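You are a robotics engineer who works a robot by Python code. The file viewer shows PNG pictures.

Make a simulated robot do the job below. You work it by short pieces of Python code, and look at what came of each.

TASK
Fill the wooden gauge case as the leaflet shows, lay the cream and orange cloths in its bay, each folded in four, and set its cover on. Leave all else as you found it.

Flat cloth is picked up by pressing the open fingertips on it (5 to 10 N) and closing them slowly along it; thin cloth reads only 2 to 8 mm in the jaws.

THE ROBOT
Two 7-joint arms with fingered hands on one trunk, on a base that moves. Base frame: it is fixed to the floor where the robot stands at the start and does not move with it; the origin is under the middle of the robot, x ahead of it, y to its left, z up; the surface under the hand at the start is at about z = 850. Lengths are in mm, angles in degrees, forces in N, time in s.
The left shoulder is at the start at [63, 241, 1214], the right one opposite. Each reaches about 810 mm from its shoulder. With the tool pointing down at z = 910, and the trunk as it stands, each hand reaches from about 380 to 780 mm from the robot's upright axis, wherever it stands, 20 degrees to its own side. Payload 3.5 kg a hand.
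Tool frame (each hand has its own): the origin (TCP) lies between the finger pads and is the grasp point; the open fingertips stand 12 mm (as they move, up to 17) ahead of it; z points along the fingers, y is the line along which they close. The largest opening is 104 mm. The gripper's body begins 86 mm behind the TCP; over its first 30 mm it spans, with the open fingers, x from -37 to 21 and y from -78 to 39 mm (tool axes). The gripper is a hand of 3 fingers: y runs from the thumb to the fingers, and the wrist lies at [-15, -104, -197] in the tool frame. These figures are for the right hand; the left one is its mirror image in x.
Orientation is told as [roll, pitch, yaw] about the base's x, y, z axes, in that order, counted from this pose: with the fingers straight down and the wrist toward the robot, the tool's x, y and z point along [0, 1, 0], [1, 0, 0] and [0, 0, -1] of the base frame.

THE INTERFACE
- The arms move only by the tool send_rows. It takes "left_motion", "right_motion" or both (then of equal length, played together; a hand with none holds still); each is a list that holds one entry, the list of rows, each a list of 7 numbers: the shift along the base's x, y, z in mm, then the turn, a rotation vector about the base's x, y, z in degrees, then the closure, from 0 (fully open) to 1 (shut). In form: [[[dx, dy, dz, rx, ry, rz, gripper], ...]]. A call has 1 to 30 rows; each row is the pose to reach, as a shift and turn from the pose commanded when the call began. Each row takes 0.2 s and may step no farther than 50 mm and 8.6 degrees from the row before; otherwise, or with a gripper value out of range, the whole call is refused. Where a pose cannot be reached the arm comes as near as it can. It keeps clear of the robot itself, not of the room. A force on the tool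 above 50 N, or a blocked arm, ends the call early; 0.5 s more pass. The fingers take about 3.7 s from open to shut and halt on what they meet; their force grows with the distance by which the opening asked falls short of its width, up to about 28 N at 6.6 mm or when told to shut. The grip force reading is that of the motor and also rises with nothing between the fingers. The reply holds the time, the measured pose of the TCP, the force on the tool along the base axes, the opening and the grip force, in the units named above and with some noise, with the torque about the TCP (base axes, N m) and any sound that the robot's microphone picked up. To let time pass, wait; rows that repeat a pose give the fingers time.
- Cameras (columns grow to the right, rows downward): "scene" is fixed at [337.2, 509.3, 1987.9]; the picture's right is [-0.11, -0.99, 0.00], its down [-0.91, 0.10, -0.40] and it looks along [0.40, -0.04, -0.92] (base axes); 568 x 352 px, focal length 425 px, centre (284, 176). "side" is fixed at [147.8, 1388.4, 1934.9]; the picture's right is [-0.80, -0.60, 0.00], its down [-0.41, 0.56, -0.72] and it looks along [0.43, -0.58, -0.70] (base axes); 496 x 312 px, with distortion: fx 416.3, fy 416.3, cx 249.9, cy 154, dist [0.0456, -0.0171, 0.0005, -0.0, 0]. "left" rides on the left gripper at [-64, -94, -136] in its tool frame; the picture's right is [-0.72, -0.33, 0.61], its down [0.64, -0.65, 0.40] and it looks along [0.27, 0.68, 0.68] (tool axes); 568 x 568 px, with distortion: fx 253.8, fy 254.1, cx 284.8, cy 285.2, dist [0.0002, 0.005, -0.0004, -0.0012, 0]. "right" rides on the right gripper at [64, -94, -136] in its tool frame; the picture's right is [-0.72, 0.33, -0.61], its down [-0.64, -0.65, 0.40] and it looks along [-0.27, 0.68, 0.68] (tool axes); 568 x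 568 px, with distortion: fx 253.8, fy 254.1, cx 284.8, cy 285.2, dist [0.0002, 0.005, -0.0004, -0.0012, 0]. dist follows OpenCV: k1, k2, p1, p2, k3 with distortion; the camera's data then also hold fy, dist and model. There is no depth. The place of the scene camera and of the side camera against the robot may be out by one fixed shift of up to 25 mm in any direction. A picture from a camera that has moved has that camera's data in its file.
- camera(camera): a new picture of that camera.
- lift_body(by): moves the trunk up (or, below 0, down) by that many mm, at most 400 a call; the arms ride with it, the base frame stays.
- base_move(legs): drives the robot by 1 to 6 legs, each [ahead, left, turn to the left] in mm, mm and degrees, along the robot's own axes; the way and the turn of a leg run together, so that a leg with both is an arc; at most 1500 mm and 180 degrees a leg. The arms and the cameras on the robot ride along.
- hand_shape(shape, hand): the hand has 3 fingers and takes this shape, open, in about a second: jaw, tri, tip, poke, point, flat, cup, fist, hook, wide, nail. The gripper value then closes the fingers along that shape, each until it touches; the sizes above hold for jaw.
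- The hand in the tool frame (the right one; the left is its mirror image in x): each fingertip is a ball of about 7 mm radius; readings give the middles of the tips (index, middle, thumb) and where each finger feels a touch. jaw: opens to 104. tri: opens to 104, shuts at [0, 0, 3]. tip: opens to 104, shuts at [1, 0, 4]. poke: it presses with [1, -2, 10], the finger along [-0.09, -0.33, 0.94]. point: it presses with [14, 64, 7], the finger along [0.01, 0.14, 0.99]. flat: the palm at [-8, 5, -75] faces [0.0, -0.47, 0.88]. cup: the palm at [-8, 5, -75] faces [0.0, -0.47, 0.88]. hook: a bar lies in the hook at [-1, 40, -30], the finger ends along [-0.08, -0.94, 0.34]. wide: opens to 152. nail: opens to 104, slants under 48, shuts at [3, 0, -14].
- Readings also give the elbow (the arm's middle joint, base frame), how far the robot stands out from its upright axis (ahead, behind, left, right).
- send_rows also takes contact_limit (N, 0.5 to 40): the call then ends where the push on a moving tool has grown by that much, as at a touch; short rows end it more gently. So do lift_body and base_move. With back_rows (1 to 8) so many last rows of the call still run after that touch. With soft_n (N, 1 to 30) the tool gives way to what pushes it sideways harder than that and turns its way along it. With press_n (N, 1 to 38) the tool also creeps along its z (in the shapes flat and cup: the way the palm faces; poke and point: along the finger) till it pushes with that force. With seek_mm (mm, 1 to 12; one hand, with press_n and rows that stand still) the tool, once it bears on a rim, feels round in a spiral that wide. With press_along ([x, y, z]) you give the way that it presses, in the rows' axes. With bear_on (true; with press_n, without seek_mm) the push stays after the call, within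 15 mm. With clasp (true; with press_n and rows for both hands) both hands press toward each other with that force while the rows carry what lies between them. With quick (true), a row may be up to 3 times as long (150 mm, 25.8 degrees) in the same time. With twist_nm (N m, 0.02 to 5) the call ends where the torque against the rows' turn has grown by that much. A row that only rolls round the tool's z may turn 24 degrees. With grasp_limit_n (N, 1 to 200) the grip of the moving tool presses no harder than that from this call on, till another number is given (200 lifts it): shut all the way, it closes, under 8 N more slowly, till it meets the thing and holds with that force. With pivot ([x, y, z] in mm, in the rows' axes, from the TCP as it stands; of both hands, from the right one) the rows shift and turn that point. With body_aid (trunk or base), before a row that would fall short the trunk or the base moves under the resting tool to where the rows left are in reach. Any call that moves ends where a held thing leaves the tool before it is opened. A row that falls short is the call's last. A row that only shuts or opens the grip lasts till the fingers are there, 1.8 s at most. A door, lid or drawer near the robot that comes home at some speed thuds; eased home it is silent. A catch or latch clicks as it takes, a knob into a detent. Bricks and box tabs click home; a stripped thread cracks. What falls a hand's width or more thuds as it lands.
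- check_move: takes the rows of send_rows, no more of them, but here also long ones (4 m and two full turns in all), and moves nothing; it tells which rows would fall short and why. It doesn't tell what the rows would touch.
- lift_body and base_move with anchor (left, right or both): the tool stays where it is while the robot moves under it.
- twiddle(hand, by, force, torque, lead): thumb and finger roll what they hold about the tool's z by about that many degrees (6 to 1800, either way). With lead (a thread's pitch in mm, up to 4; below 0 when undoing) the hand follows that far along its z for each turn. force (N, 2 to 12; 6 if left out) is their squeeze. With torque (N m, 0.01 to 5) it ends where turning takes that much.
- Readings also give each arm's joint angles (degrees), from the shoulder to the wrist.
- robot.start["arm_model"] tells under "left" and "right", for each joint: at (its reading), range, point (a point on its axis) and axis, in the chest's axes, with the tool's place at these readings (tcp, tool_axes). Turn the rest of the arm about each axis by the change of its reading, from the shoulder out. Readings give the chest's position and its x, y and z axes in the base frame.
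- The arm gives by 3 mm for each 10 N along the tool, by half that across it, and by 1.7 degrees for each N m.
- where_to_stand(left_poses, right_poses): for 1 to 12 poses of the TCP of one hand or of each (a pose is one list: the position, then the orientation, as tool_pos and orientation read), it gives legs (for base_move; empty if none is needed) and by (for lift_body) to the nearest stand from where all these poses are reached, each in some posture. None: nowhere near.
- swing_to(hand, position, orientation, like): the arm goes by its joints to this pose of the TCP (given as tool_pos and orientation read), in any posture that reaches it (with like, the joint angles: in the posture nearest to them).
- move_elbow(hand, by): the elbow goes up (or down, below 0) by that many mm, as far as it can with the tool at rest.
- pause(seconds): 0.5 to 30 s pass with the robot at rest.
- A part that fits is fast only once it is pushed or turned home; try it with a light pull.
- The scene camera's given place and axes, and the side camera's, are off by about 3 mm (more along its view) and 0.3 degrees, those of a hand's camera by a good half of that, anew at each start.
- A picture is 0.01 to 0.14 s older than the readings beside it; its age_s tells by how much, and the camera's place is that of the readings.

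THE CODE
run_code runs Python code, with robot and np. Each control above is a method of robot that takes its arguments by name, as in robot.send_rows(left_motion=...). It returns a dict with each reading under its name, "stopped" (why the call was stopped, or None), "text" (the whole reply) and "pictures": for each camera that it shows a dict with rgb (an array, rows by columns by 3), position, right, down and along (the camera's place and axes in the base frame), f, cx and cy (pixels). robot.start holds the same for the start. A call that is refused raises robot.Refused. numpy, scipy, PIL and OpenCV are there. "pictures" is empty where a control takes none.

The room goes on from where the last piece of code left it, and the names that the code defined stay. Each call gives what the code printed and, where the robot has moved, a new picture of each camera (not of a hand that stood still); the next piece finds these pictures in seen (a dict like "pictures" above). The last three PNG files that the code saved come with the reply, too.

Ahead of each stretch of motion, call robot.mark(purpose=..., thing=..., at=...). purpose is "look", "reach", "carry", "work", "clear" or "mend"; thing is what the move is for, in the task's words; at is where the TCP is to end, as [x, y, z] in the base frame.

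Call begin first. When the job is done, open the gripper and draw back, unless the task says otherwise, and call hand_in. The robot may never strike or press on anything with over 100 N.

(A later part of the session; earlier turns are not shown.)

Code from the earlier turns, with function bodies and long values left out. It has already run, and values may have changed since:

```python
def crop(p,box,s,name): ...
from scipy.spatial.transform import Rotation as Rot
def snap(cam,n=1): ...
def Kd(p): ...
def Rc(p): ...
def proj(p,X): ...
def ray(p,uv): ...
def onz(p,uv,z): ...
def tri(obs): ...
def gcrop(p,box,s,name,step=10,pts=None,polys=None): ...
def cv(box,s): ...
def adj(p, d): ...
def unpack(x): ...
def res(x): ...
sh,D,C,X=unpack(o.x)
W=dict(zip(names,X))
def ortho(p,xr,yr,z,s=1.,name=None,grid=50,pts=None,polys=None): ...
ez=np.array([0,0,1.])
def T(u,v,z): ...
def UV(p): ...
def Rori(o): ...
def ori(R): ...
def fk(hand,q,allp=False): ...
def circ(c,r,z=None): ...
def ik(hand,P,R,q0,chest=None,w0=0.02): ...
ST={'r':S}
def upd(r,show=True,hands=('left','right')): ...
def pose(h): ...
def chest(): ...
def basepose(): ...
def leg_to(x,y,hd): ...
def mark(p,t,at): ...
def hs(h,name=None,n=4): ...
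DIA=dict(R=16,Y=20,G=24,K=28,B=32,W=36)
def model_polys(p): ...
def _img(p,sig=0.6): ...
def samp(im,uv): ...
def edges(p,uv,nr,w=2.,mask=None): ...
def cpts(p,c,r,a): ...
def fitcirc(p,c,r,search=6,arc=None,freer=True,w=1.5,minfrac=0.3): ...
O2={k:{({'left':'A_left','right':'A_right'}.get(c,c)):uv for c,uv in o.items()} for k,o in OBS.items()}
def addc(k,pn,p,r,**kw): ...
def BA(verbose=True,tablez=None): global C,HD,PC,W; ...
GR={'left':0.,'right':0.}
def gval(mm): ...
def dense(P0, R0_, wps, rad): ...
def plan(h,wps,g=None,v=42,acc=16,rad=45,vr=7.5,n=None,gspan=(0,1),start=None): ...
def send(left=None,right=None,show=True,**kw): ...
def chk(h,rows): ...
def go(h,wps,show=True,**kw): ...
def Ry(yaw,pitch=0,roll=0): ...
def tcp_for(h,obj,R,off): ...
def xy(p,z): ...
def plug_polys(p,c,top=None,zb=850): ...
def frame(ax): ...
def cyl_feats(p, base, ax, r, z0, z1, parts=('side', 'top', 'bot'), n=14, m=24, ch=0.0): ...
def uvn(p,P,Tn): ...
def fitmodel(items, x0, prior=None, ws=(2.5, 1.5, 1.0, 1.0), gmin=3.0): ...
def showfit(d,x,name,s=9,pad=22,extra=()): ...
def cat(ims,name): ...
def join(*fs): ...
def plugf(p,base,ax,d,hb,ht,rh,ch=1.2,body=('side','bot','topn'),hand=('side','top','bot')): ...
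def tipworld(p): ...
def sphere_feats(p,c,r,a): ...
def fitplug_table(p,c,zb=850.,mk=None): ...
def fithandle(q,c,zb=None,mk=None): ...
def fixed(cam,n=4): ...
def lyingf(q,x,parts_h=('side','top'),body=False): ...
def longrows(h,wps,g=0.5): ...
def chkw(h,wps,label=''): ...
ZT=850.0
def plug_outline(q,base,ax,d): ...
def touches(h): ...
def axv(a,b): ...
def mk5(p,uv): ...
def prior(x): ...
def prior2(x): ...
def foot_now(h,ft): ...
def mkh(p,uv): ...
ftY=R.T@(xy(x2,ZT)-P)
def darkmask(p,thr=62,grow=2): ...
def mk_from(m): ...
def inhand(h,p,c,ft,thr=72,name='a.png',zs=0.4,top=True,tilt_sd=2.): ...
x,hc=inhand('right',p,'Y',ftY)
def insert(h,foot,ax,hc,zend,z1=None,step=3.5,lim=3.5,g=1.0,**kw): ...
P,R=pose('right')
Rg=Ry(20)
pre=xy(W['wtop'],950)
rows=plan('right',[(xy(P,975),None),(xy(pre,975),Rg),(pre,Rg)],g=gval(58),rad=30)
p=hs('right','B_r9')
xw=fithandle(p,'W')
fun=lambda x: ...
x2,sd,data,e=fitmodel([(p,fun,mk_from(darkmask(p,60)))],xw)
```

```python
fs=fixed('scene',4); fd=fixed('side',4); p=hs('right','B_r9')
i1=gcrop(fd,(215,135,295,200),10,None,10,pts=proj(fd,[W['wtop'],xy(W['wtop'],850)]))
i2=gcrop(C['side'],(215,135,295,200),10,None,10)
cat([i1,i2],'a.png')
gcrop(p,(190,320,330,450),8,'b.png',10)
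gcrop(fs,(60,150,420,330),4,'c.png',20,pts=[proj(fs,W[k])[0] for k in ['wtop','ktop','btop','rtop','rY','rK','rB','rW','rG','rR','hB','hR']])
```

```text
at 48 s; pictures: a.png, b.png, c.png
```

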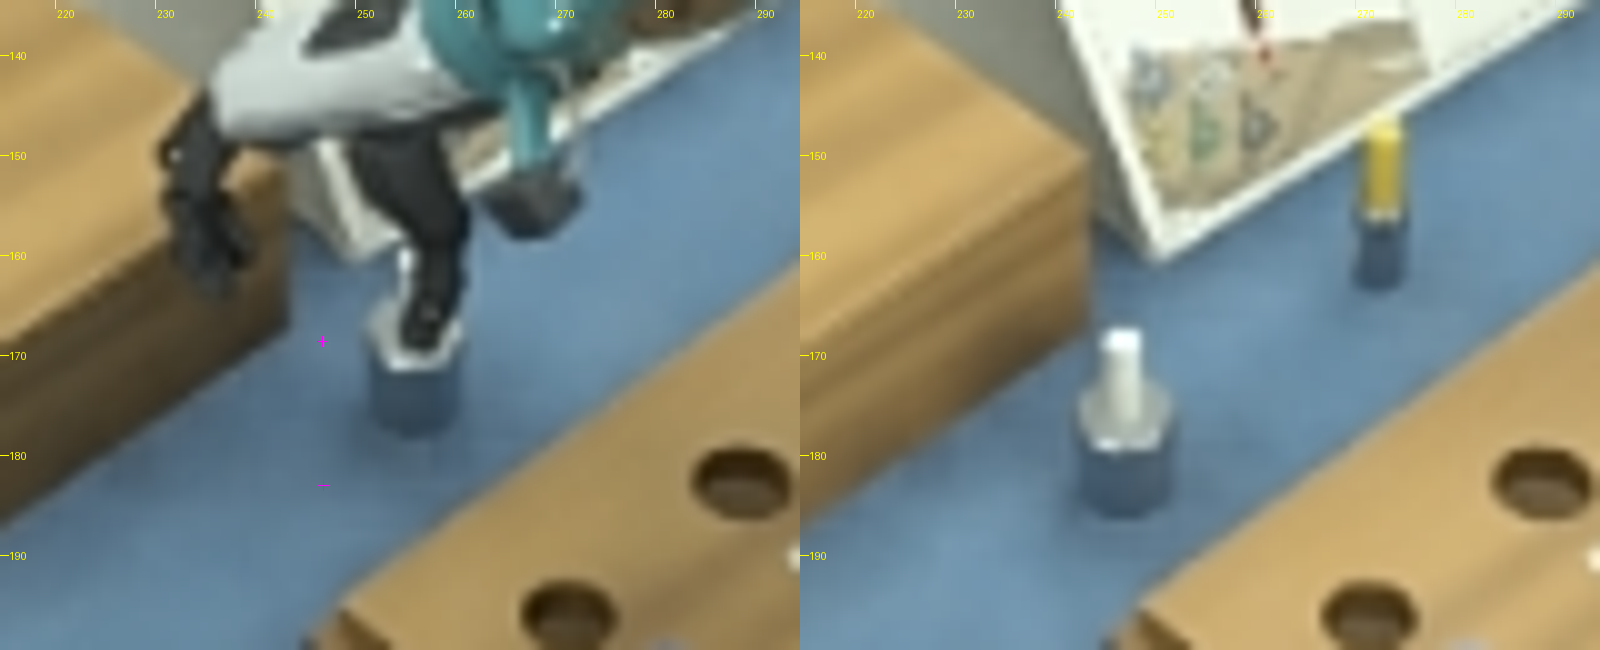

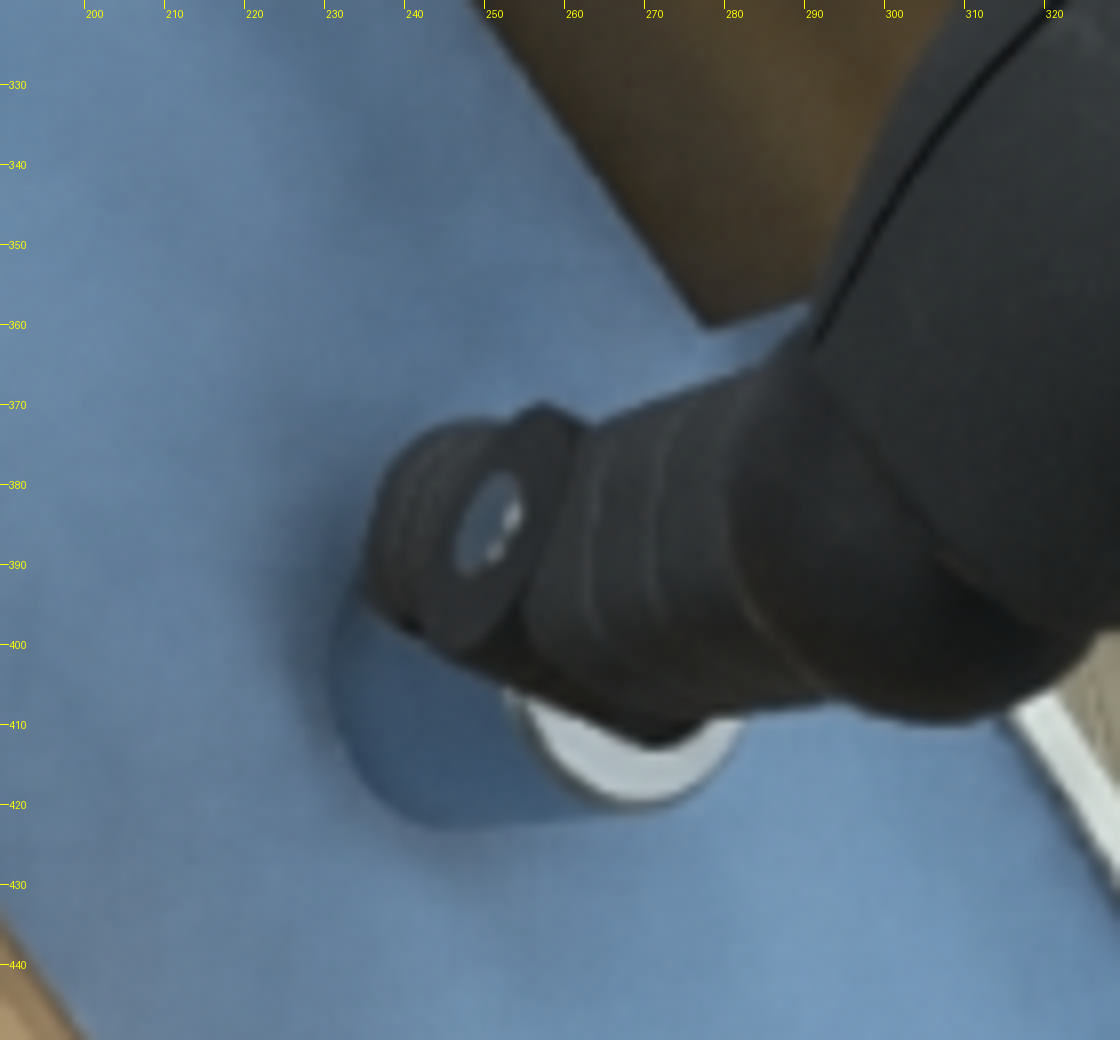

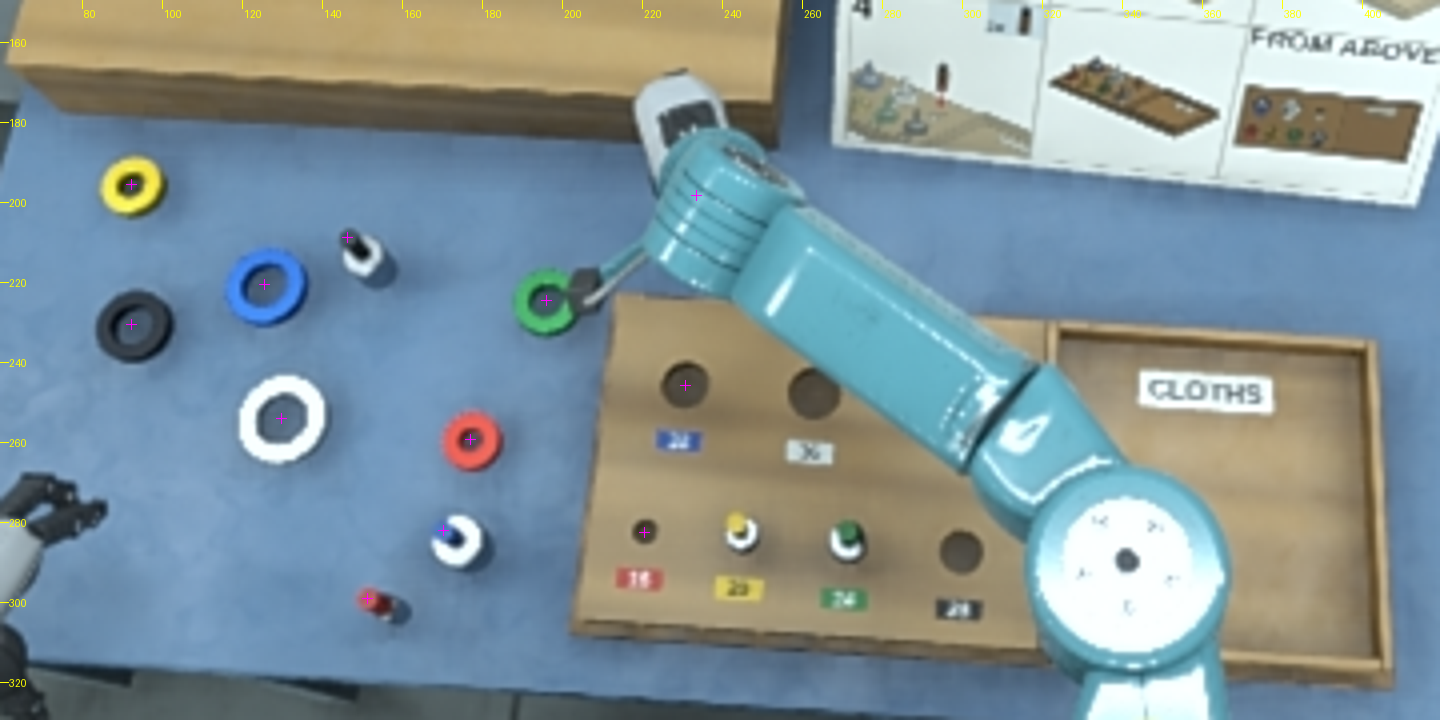

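```python
g0=onz(p,(268,401),ZT+39.7); g1=onz(fd,(255.8,174.3),ZT); print(g0,g1)
fun=lambda x: cyl_feats(p,np.array([x[0],x[1],ZT]),ez,18,0,39.7,('side','bot','topn'),ch=1.2)
x2,sd,data,e=fitmodel([(p,fun,mk_from(darkmask(p,60)))],g0[:2]); print(x2,sd,e,UV(xy(x2,0)))
showfit(data[0],x2,'a.png',s=8)
for k in ['wtop']: O2['wtop_old']=O2.pop('wtop'); W['wtop_old']=W['wtop'].copy(); W['wtop']=xy(x2,924.1)
```

```text
[745.7 546.1 889.7] [751.1 541.8 850. ]
[748.8 546.1] [0.1 0.1] 0.15430989771367382 [649.  661.6   0. ]
at 48 s; pictures: a.png
```

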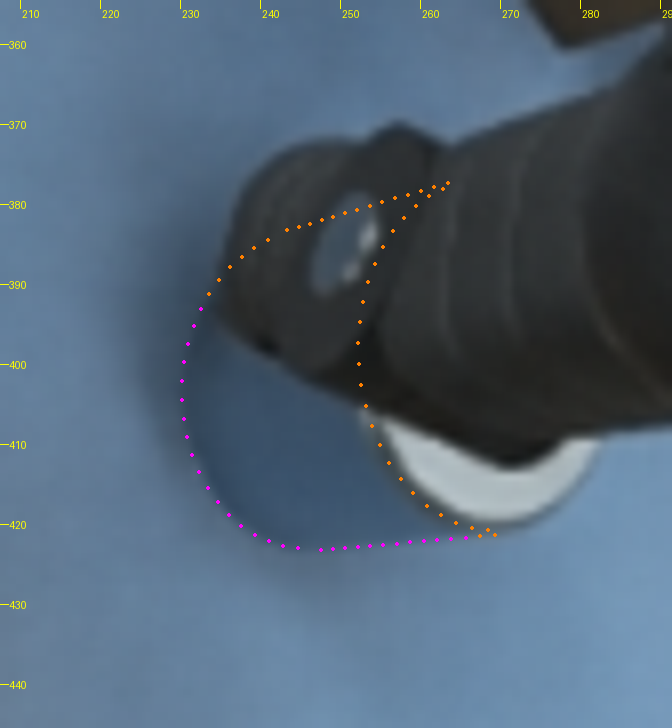

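```python
Rg=Ry(15)
gp=tcp_for('right',xy(x2,887),Rg,[-0.3,0.3,0])
mark('reach','white plug gauge',gp)
go('right',[(xy(gp,950),Rg),(xy(gp,925),Rg)],g=gval(49),rad=12,acc=10)
p=hs('right','B_r10')
def fitplug(p,c,x0,name='a.png',thr=60):
    fun=lambda x: plugf(p,np.array([x[0],x[1],ZT]),ez,DIA[c],39.7,74.1,6.35,body=('side','bot'),hand=('side','top'))
    x2,sd,data,e=fitmodel([(p,fun,mk_from(darkmask(p,thr)) if c!='K' else None)],x0[:2]); print('plug',c,x2,'from',np.array(x0[:2]),'e %.2f used %.2f'%(e,data[0][4].mean()))
    if name: showfit(data[0],x2,name,s=7)
    return x2,data[0][4].mean()
x2,_=fitplug(p,'W',x2)
```

```text
t=49.1 stop=None
 right pos [748.2 545.6 925.3] uv [648.5 661.  925.3] ori [-0.2  0.1  5.9] F [-0.3  0.1  0.5] M [-0.01, 0.0, 0.0] gap 49.3 gf 0.1 elbow [ 431.  350. 1178.] q [  90.6    7.4  -98.8   60.6 -119.3   52.1 -129. ]
 | right joints allow a turn about the tool's z of: [50.0, -20.0]
plug W [749.7 544.3] from [748.8 546.1] e 0.21 used 0.35
at 49 s; pictures: scene, right, side, a.png
```

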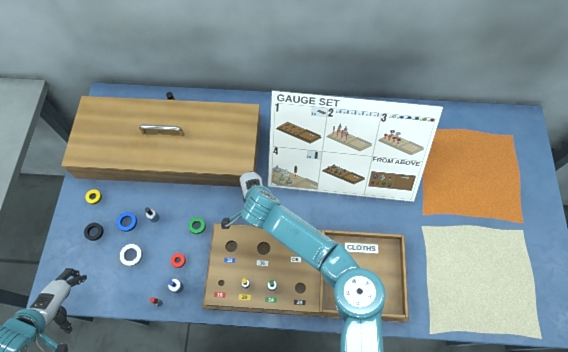

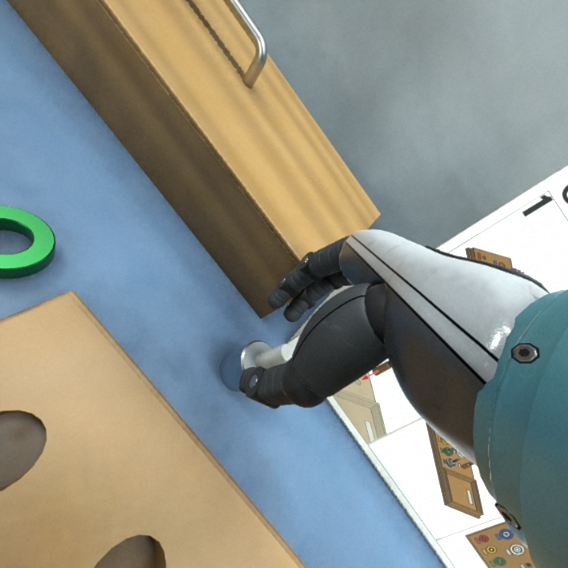

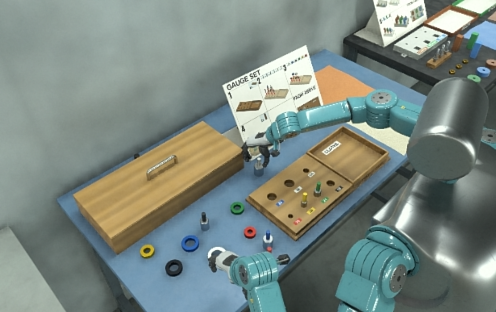

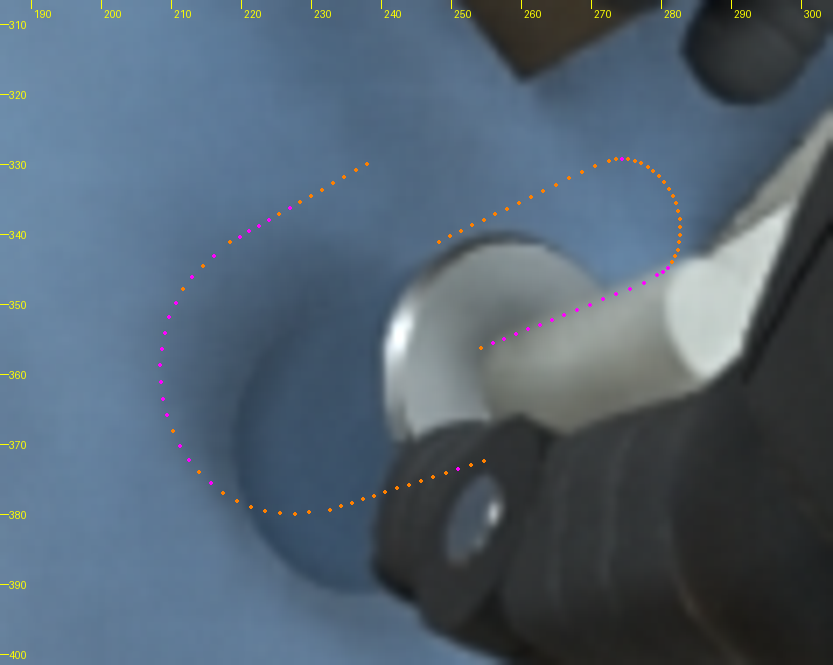

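```python
g0=onz(p,(287,352),ZT+74.1); x2,_=fitplug(p,'W',g0,None)
upd(robot.pause(seconds=1.0),hands=['right'])
p=hs('right','B_r10'); x3,_=fitplug(p,'W',x2); print(UV(xy(x3,0)))
```

```text
plug W [748.1 530.8] from [747.4 531.4] e 0.17 used 0.54
t=50.1 stop=None
 right pos [748.2 545.7 925. ] uv [648.4 661.1 925. ] ori [-0.3  0.1  5.9] F [-0.4  0.3  0.6] M [-0.04, -0.01, -0.02] gap 49.3 gf 0.1 elbow [ 432.  350. 1178.] q [  90.6    7.3  -98.8   60.6 -119.3   52.1 -129.1]
 | left_mean force: [-0.18, 0.34, 0.32] ; right_mean force: [-0.37, 0.29, 0.45]
plug W [748.1 530.8] from [748.1 530.8] e 0.28 used 0.58
[650.8 646.5   0. ]
at 50 s; pictures: scene, side, a.png
```

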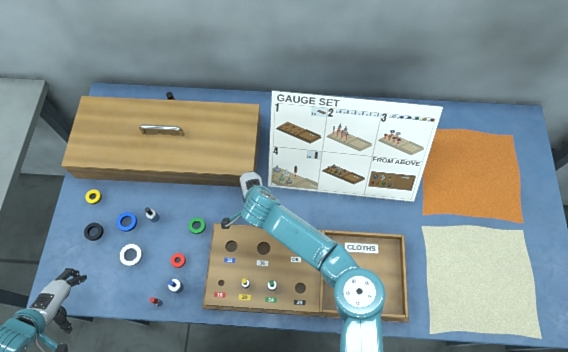

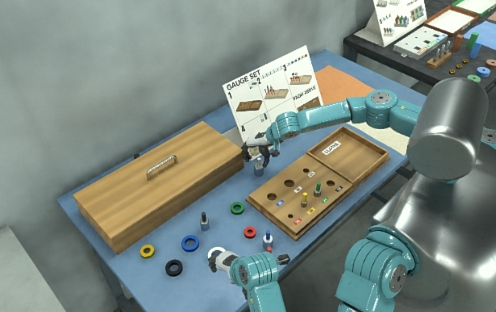

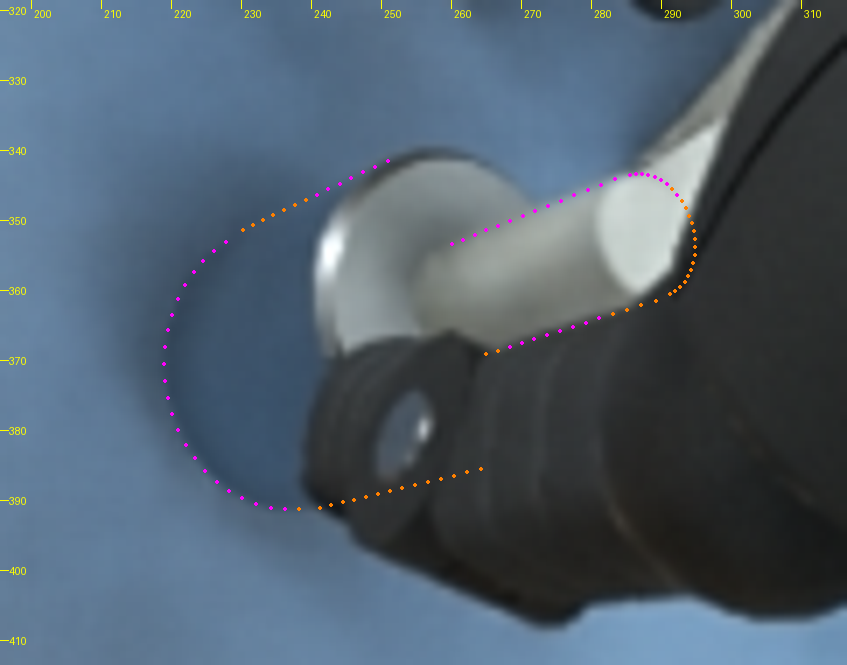

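```python
W['wtop']=xy(x3,924.1)
Rg=Ry(8)
gp=tcp_for('right',xy(x3,887),Rg,[-0.3,0.3,0])
mark('reach','white plug gauge',gp)
go('right',[(xy(gp,912),Rg),(gp,Rg)],rad=8,acc=8,contact_limit=5)
p=hs('right'); x2,fr=fitplug(p,'W',x3,None); P,R=pose('right'); o=R.T@(xy(x2,P[2])-P); print(o)
if ST['r']['stopped'] is None and np.abs(o[:2]).max()<2:
    send(right=[[0,0,0,0,0,0,1.0]]*2,grasp_limit_n=7)
    print(ST['r']['right_fingertips'])
p=hs('right'); gcrop(p,(205,280,325,400),8,'a.png',10,polys=plug_outline(p,xy(x2,ZT),ez,36))
```

```text
t=52.4 stop=None
 right pos [747.7 531.7 886.7] uv [650.3 647.2 886.7] ori [ 0.3  0.1 -1.4] F [-0.1  0.1  0.6] M [-0.02, 0.05, 0.01] gap 49.3 gf 0.2 elbow [ 429.   354.  1157.9] q [  87.     6.7 -100.8   58.4 -124.8   51.5 -119.6]
 | right joints allow a turn about the tool's z of: [40.0, -30.0]
plug W [748.  530.7] from [748.1 530.8] e 0.15 used 0.56
[-0.9  0.3 -0. ]
t=54.3 stop=None
 right pos [748.1 531.6 886.9] uv [650.7 647.2 886.9] ori [ 0.3  0.1 -1.4] F [0.6 0.5 0.9] M [-0.04, 0.06, -0.02] gap 28.6 gf 6.1 elbow [ 429.   354.  1157.9] q [  87.1    6.7 -100.8   58.3 -124.7   51.5 -119.6]
 | left_mean force: [-0.14, 0.31, 0.39] ; right_mean force: [0.17, 0.13, 0.74] ; right_touch: [[7.3, 15.4, 3.7], [-7.2, 16.1, 3.5], [-1.6, -19.7, 2.6]] ; right joints allow a turn about the tool's z of: [40.0, -30.0]
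[[9.0, 19.2, 3.6], [-7.9, 20.5, 4.2], [0.4, -24.4, 3.3]]
at 54 s; pictures: scene, right, side, a.png
```

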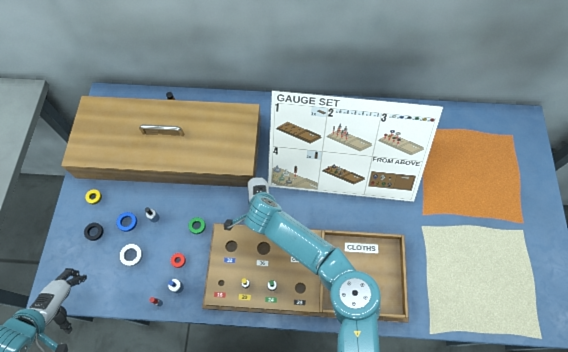

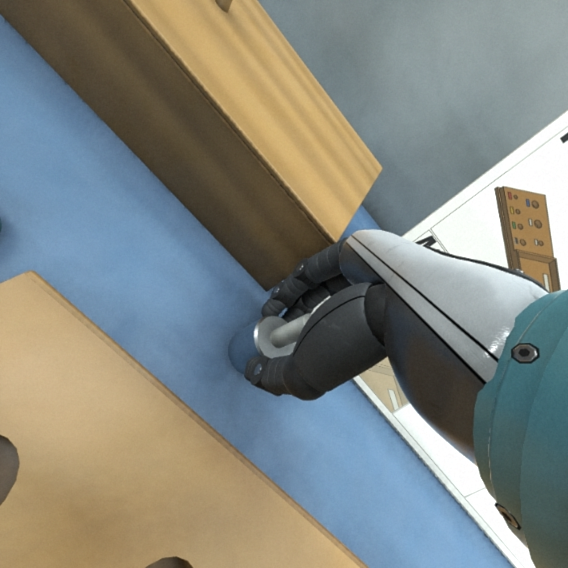

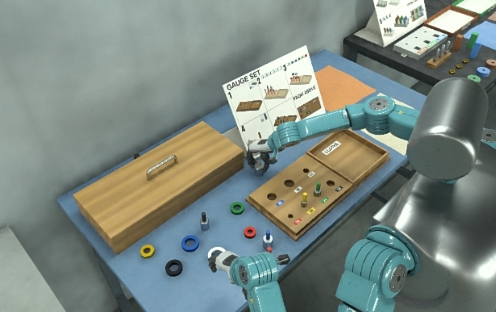

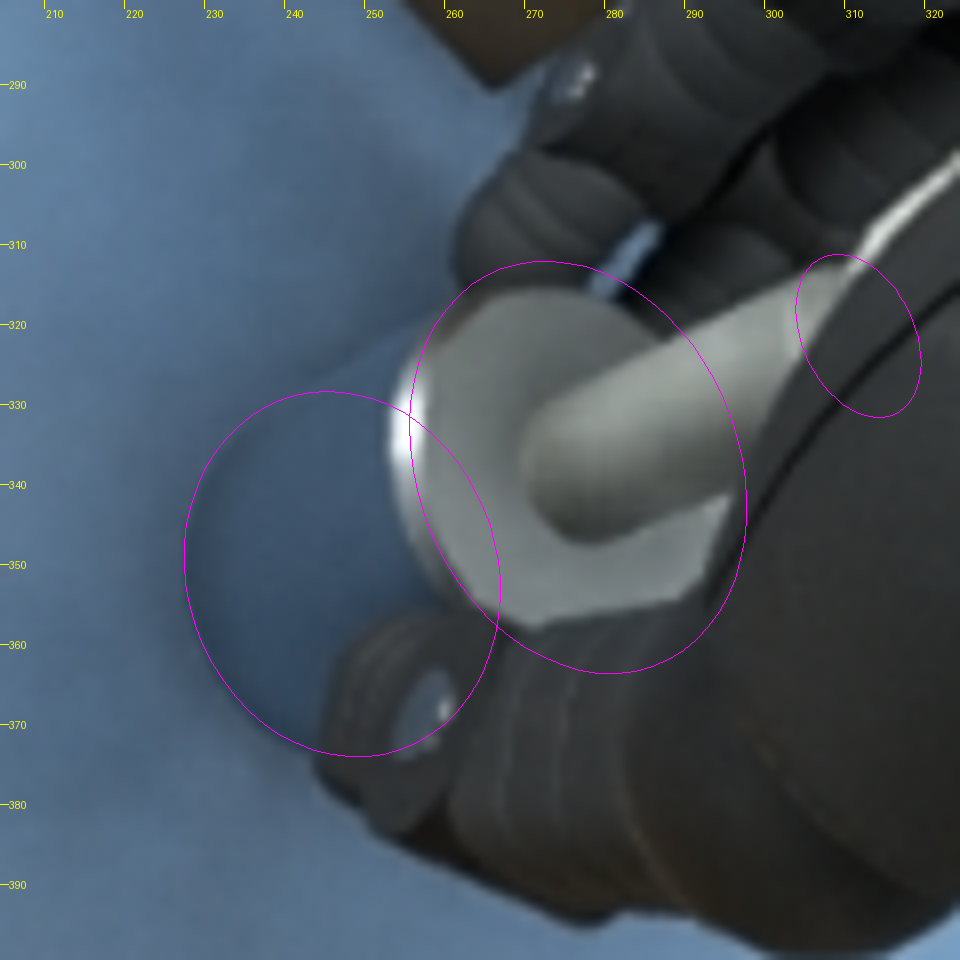

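```python
P,R=pose('right'); ft=R.T@(xy(x2,ZT)-P); print(ft)
send(right=[[0,0,0,0,0,0,1.0]],grasp_limit_n=12,show=False)
tgt=tcp_for('right',xy(W['hW'],891),Rg,ft)
mark('carry','white plug gauge',tcp_for('right',xy(W['hW'],861),Rg,ft))
go('right',[(xy(P,950),Rg),(xy(tgt,950),Rg),(tgt,Rg)],rad=25,acc=10)
print(ST['r']['right_fingertips'])
p=hs('right','B_r11',6)
def inhand(h,p,c,ft,thr=72,name='a.png',zs=0.4,hparts=('top','topn'),tilt_sd=2.):
    P,R=pose(h); f0=P+R@ft; d=DIA[c]; mk=mk_from(darkmask(p,thr)); m0=mk_from(darkmask(p,thr,0))
    fb=lambda x: cyl_feats(p,x[:3],axv(x[3],x[4]),d/2,0,39.7,('side','bot'),ch=1.2)
    fh=lambda x: cyl_feats(p,x[:3],axv(x[3],x[4]),6.35,39.7,74.1,hparts,ch=.6)
    def mh(p,uv):
        cc=uv.mean(0); v=cc-uv; v/=np.linalg.norm(v,axis=1,keepdims=True); return m0(p,uv+2.5*v) if c!='K' else np.ones(len(uv),bool)
    pr=lambda x: np.r_[(x[:2]-f0[:2])/2,(x[2]-f0[2])/zs,x[3:]/tilt_sd]
    x,sd,data,e=fitmodel([(p,fb,mk)]+([(p,fh,mh)] if hparts else []),np.r_[f0,0,0],pr,ws=(2.5,1.5,1,1))
    hc,hr,he,hf=fitcirc(p,W['h'+c],d/2+.1,search=0,arc=(-65,65),freer=False,w=1.5)
    print('foot',np.round(x,2).tolist(),'sd',np.round(sd,2).tolist(),'pred',f0,'hole',hc,'model',W['h'+c],'e %.2f %.2f'%(e,he))
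    if name: showfit(data[0],x,name,s=9,pad=18,extra=[proj(p,circ(hc,hr))]+plug_outline(p,x[:3],axv(x[3],x[4]),d)[1:]+[proj(p,cyl_feats(p,x[:3],axv(x[3],x[4]),6.35,39.7,74.1,('bot',))[0])])
    return x,hc
x,hc=inhand('right',p,'W',ft,hparts=('side','bot'))
```

```text
[-1.1  0.  36.9]
t=57.1 stop=None
 right pos [619.3 528.9 927.5] uv [524.1 623.4 927.5] ori [ 0.1  0.  -1.7] F [ 0.   0.5 -2.8] M [-0.05, 0.03, 0.0] gap 26.2 gf 11.8 elbow [ 404.  268. 1190.] q [  93.2   23.7 -102.8  104.  -134.8   69.9  -94.9]
 | right_touch: [[6.9, 14.6, 3.8], [-7.3, 15.9, 4.1], [-0.8, -19.1, 2.6]] ; right joints allow a turn about the tool's z of: [120.0, -50.0]
[[9.1, 18.0, 3.9], [-8.7, 20.5, 4.0], [0.4, -24.4, 3.3]]
foot [617.95, 528.37, 890.61, -0.84, 0.17] sd [0.18, 0.19, 0.37, 0.2, 0.22] pred [619.3 527.9 890.6] hole [618.9 528.8 879. ] model [619.5 528.6 879. ] e 0.13 0.06
at 57 s; pictures: scene, right, side, a.png
```

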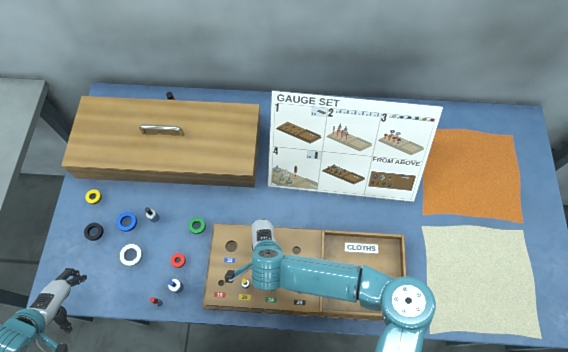

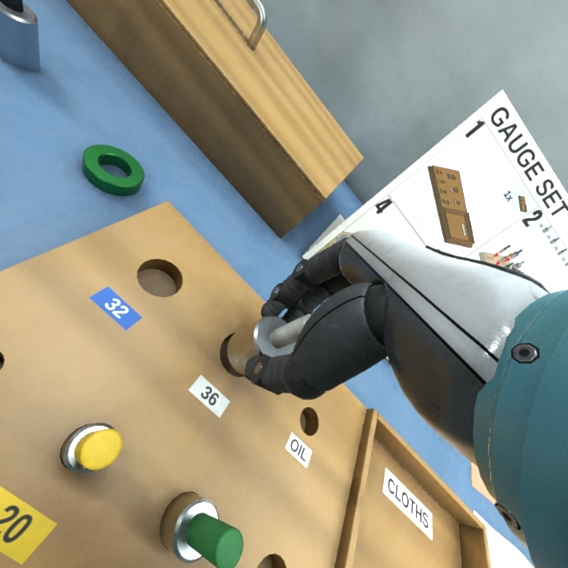

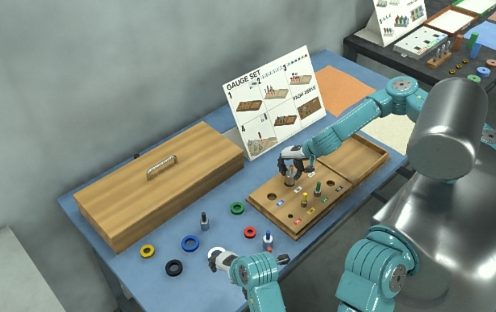

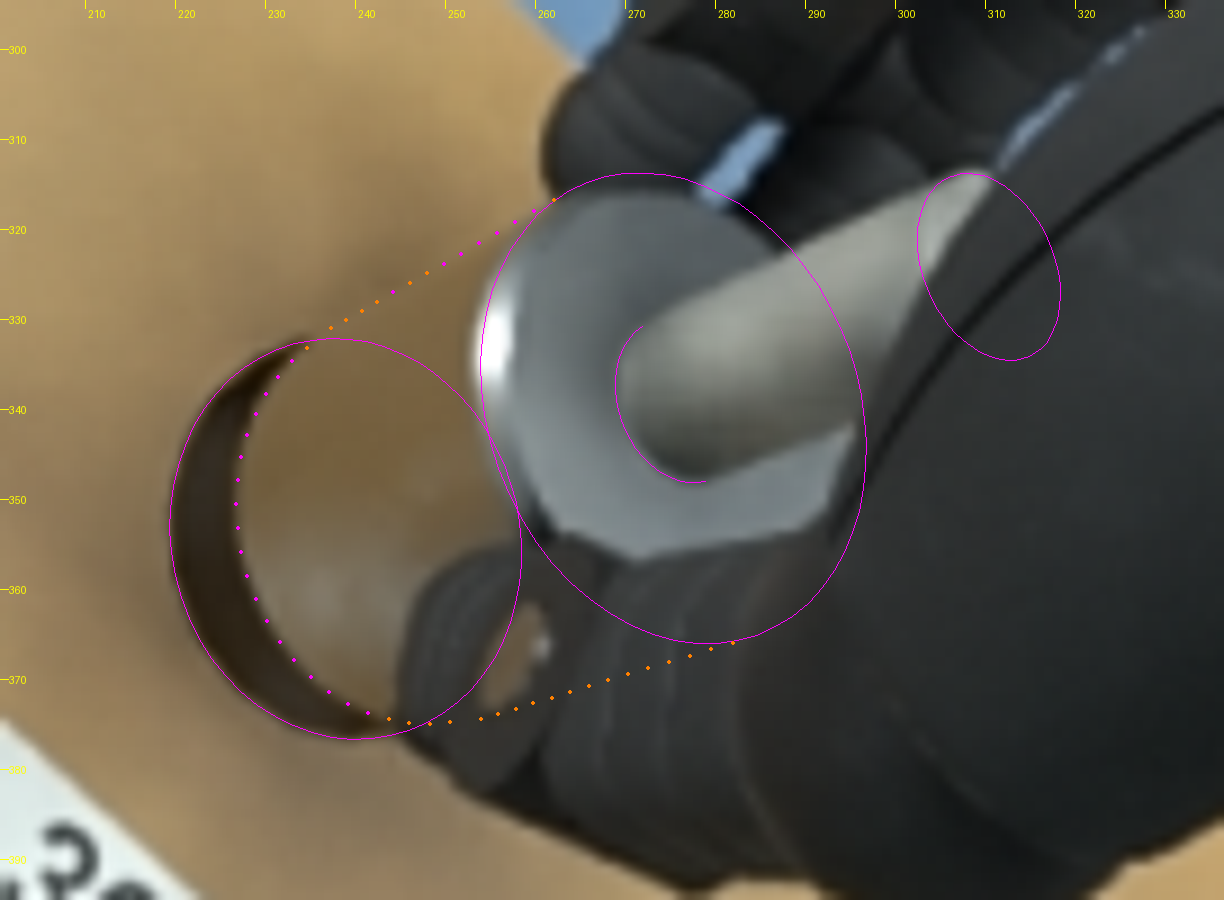

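```python
f=insert('right',x[:3],axv(x[3],x[4]),hc,860.0,lim=5)
p=hs('right')
gcrop(p,(205,280,325,400),8,'a.png',10,polys=plug_outline(p,xy(W['hW'],861),ez,36)[1:]+[proj(p,circ(W['hW'],18.1))])
```

```text
t=59.2 stop=None
 right pos [621.5 529.4 899.1] uv [526.1 624.3 899.1] ori [ 0.1  0.7 -1.7] F [-1.   0.   1.1] M [0.0, 0.06, -0.01] gap 26.5 gf 11.8 elbow [ 405.  273. 1175.] q [  90.2   22.6 -104.2  100.7 -137.    67.5  -94.8]
 | right_touch: [[6.2, 14.1, 3.9], [-7.4, 16.2, 3.8], [-1.1, -19.5, 3.0]] ; right joints allow a turn about the tool's z of: [120.0, -50.0]
foot now [619.7 528.9 862.2]
at 59 s; pictures: scene, right, side, a.png
```

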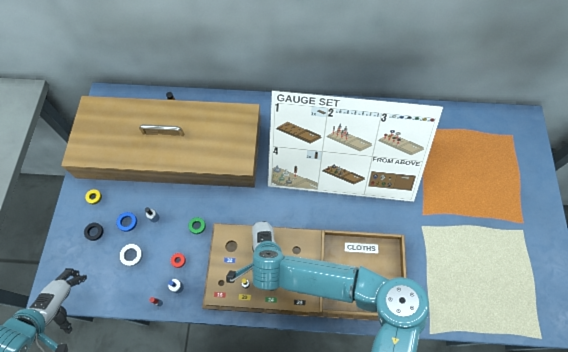

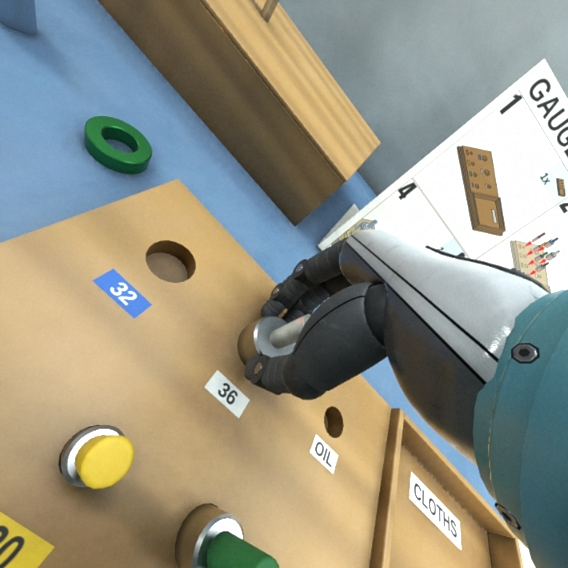

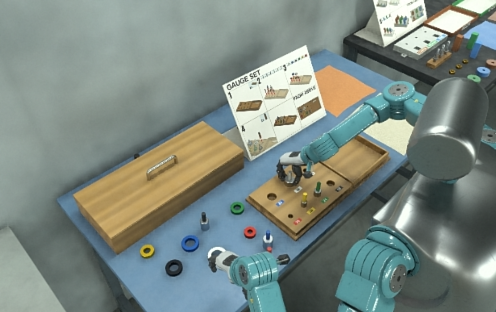

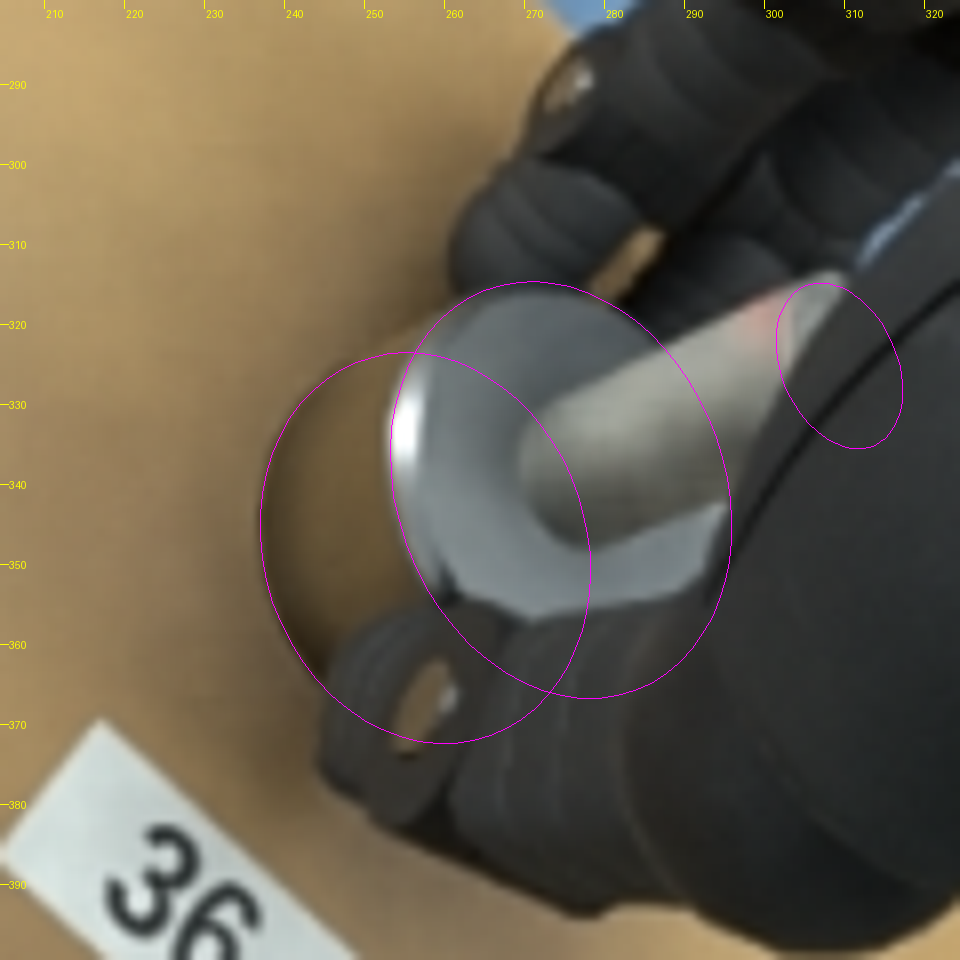

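```python
P,R=pose('right')
mark('clear','white plug gauge',T(450,290,1010))
send(right=[[0,0,0,0,0,0,gval(50)]],show=False)
for yk,yh in [(0,-20),(-10,-30),(0,0)]:
    chkw('left',[(xy(W['ktop'],985),Ry(yk)),(xy(W['ktop'],887),Ry(yk)),(xy(W['ktop'],985),Ry(yk)),(xy(W['hK'],985),Ry(yh)),(xy(W['hK'],897),Ry(yh)),(xy(W['hK'],985),Ry(yh)),
      (xy(W['btop'],985),Ry(yk)),(xy(W['btop'],887),Ry(yk)),(xy(W['btop'],960),Ry(yk)),(xy(W['hB'],960),Ry(yk)),(xy(W['hB'],897),Ry(yk)),(xy(W['hB'],985),Ry(yk)),
      (xy(W['rtop'],985),Ry(yk)),(xy(W['rtop'],906),Ry(yk)),(xy(W['rtop'],970),Ry(yk)),(xy(W['hR'],970),Ry(yk)),(xy(W['hR'],917),Ry(yk))],str((yk,yh)))
```

```text
(0, -20) -> left hand would fall short: row 4, 5, 6, 7, 11, 12, 13, 14, 15, 16 (row 4: the arm would meet the other arm; short by 144.0 mm and 6.0 degrees; another posture of the arm reaches the last pose; with body_aid the robot looks for a place from which the rows are in reach) | left fingertips at the last pose, as now bent (base frame): [[596.0, 630.0, 914.0], [600.0, 647.0, 913.0], [482.0, 655.0, 915.0]]
(-10, -30) -> left hand would fall short: row 4, 5, 6, 7, 13, 14, 15, 16 (row 4: the arm would meet the other arm; short by 139.0 mm and 6.0 degrees; another posture of the arm reaches the last pose; with body_aid the robot looks for a place from which the rows are in reach) | left fingertips at the last pose, as now bent (base frame): [[593.0, 620.0, 914.0], [599.0, 636.0, 913.0], [484.0, 665.0, 915.0]]
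(0, 0) -> left hand would fall short: row 4, 5, 6, 7, 11, 12, 13, 14, 15, 16 (row 4: the arm would meet the other arm; short by 152.0 mm and 0.0 degrees; another posture of the arm reaches the last pose; with body_aid the robot looks for a place from which the rows are in reach) | left fingertips at the last pose, as now bent (base frame): [[596.0, 630.0, 914.0], [600.0, 647.0, 913.0], [482.0, 655.0, 915.0]]
at 61 s; pictures: scene, right, side
```

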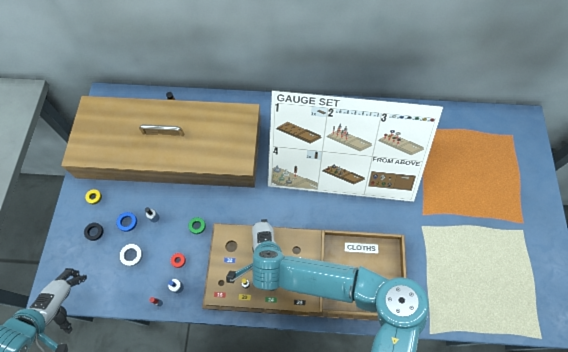

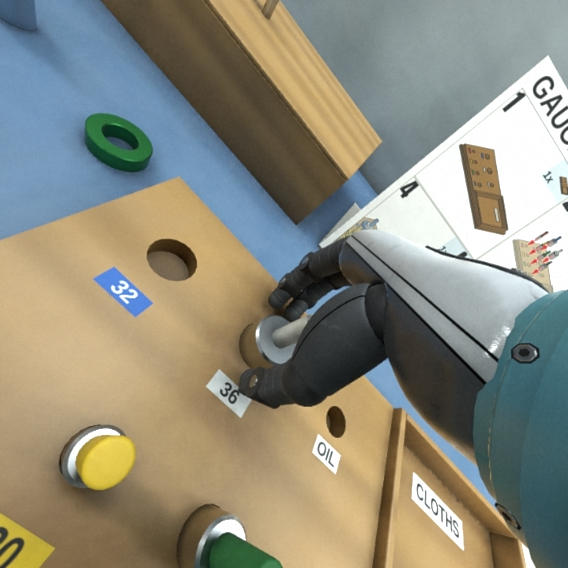

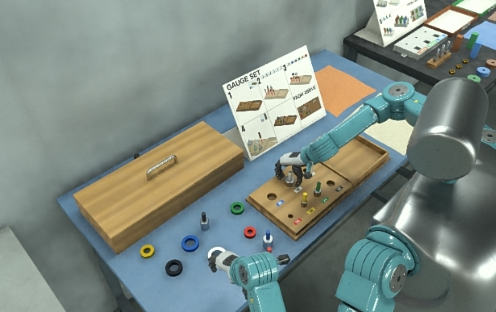

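```python
P,R=pose('right')
go('right',[(xy(P,985),None),(T(470,230,1010),Ry(10))],rad=40)
for yk,yh in [(0,-20),(-10,-30),(0,0)]:
    chkw('left',[(xy(W['ktop'],985),Ry(yk)),(xy(W['ktop'],887),Ry(yk)),(xy(W['ktop'],985),Ry(yk)),(xy(W['hK'],985),Ry(yh)),(xy(W['hK'],897),Ry(yh)),(xy(W['hK'],985),Ry(yh)),
      (xy(W['btop'],985),Ry(yk)),(xy(W['btop'],887),Ry(yk)),(xy(W['btop'],960),Ry(yk)),(xy(W['hB'],960),Ry(yk)),(xy(W['hB'],897),Ry(yk)),(xy(W['hB'],985),Ry(yk)),
      (xy(W['rtop'],985),Ry(yk)),(xy(W['rtop'],906),Ry(yk)),(xy(W['rtop'],970),Ry(yk)),(xy(W['hR'],970),Ry(yk)),(xy(W['hR'],917),Ry(yk))],str((yk,yh)))
```

```text
t=63.8 stop=None
 right pos [ 500.9  149.1 1010.2] uv [ 469.6  229.3 1010.2] ori [0.2 0.1 0.5] F [0.1 0.7 0.3] M [-0.09, 0.04, -0.04] gap 49.6 gf 0.1 elbow [ 118.  106. 1214.] q [ 100.8   89.6  -95.3  110.2  -98.4   52.5 -166.4]
 | right joints allow a turn about the tool's z of: [340.0, 0.0]
(0, -20) -> left hand would fall short: row 13, 14, 15, 16 (row 13: joint 4 at its end (1 is at the shoulder); short by 45.0 mm and 0.0 degrees; another posture of the arm reaches the last pose; with body_aid the robot looks for a place from which the rows are in reach) | left fingertips at the last pose, as now bent (base frame): [[596.0, 630.0, 914.0], [600.0, 647.0, 913.0], [482.0, 655.0, 915.0]]
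(-10, -30) -> left hand would fall short: row 13, 14, 15, 16 (row 13: joint 4 at its end (1 is at the shoulder); short by 43.0 mm and 0.0 degrees; another posture of the arm reaches the last pose; with body_aid the robot looks for a place from which the rows are in reach) | left fingertips at the last pose, as now bent (base frame): [[593.0, 620.0, 914.0], [599.0, 636.0, 913.0], [484.0, 665.0, 915.0]]
(0, 0) -> left hand would fall short: row 13, 14, 15, 16 (row 13: joint 4 at its end (1 is at the shoulder); short by 45.0 mm and 0.0 degrees; another posture of the arm reaches the last pose; with body_aid the robot looks for a place from which the rows are in reach) | left fingertips at the last pose, as now bent (base frame): [[596.0, 630.0, 914.0], [600.0, 647.0, 913.0], [482.0, 655.0, 915.0]]
at 64 s; pictures: scene, right, side
```

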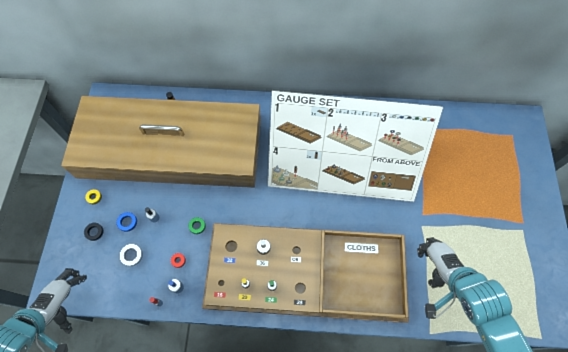

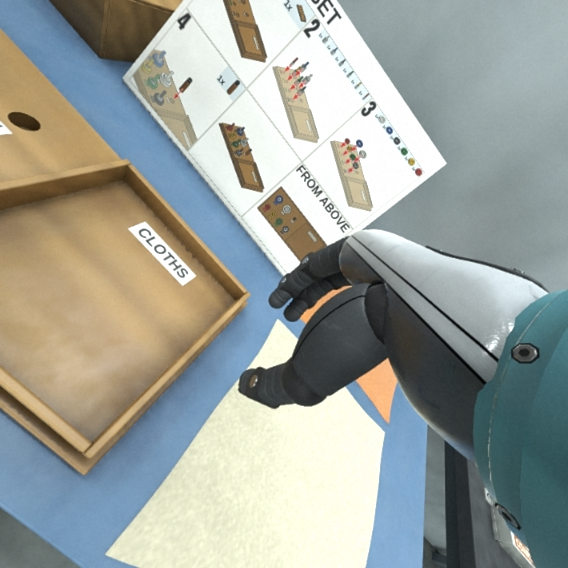

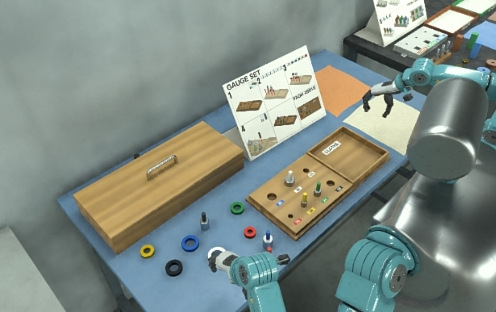

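```python
mark('reach','black plug gauge',xy(W['ktop'],887))
robot.hand_shape(shape='tri',hand='left'); GR['left']=0.
upd(robot.pause(seconds=0.5),show=False) if False else None
Rg=Ry(-8)
pre=xy(W['ktop'],945)
go('left',[(xy(pre,980)+T(-30,12,0),Rg),(pre,Rg)],g=gval(46),rad=30,n=11)
print(ST['r']['left_fingertips'])
p=hs('left','B_l3'); x2,fr=fitplug(p,'K',W['ktop'])
```

```text
t=67.3 stop=None
 left pos [745.7 828.2 945. ] uv [599.6 939.4 945. ] ori [  0.1   0.  -17.2] F [-0.1  0.3  0.6] M [-0.01, 0.02, -0.01] gap 45.6 gf 0.1 elbow [ 428. 1012. 1043.] q [ 49.2  34.8 -28.7  92.6  37.9 -79.5  18. ]
 | left joints allow a turn about the tool's z of: [80.0, -120.0]
[[-8.4, 29.6, 4.0], [8.6, 29.2, 3.7], [0.3, -31.6, 2.9]]
plug K [745.4 828.1] from [745.6 828. ] e 0.12 used 0.94
at 67 s; pictures: scene, left, side, a.png
```

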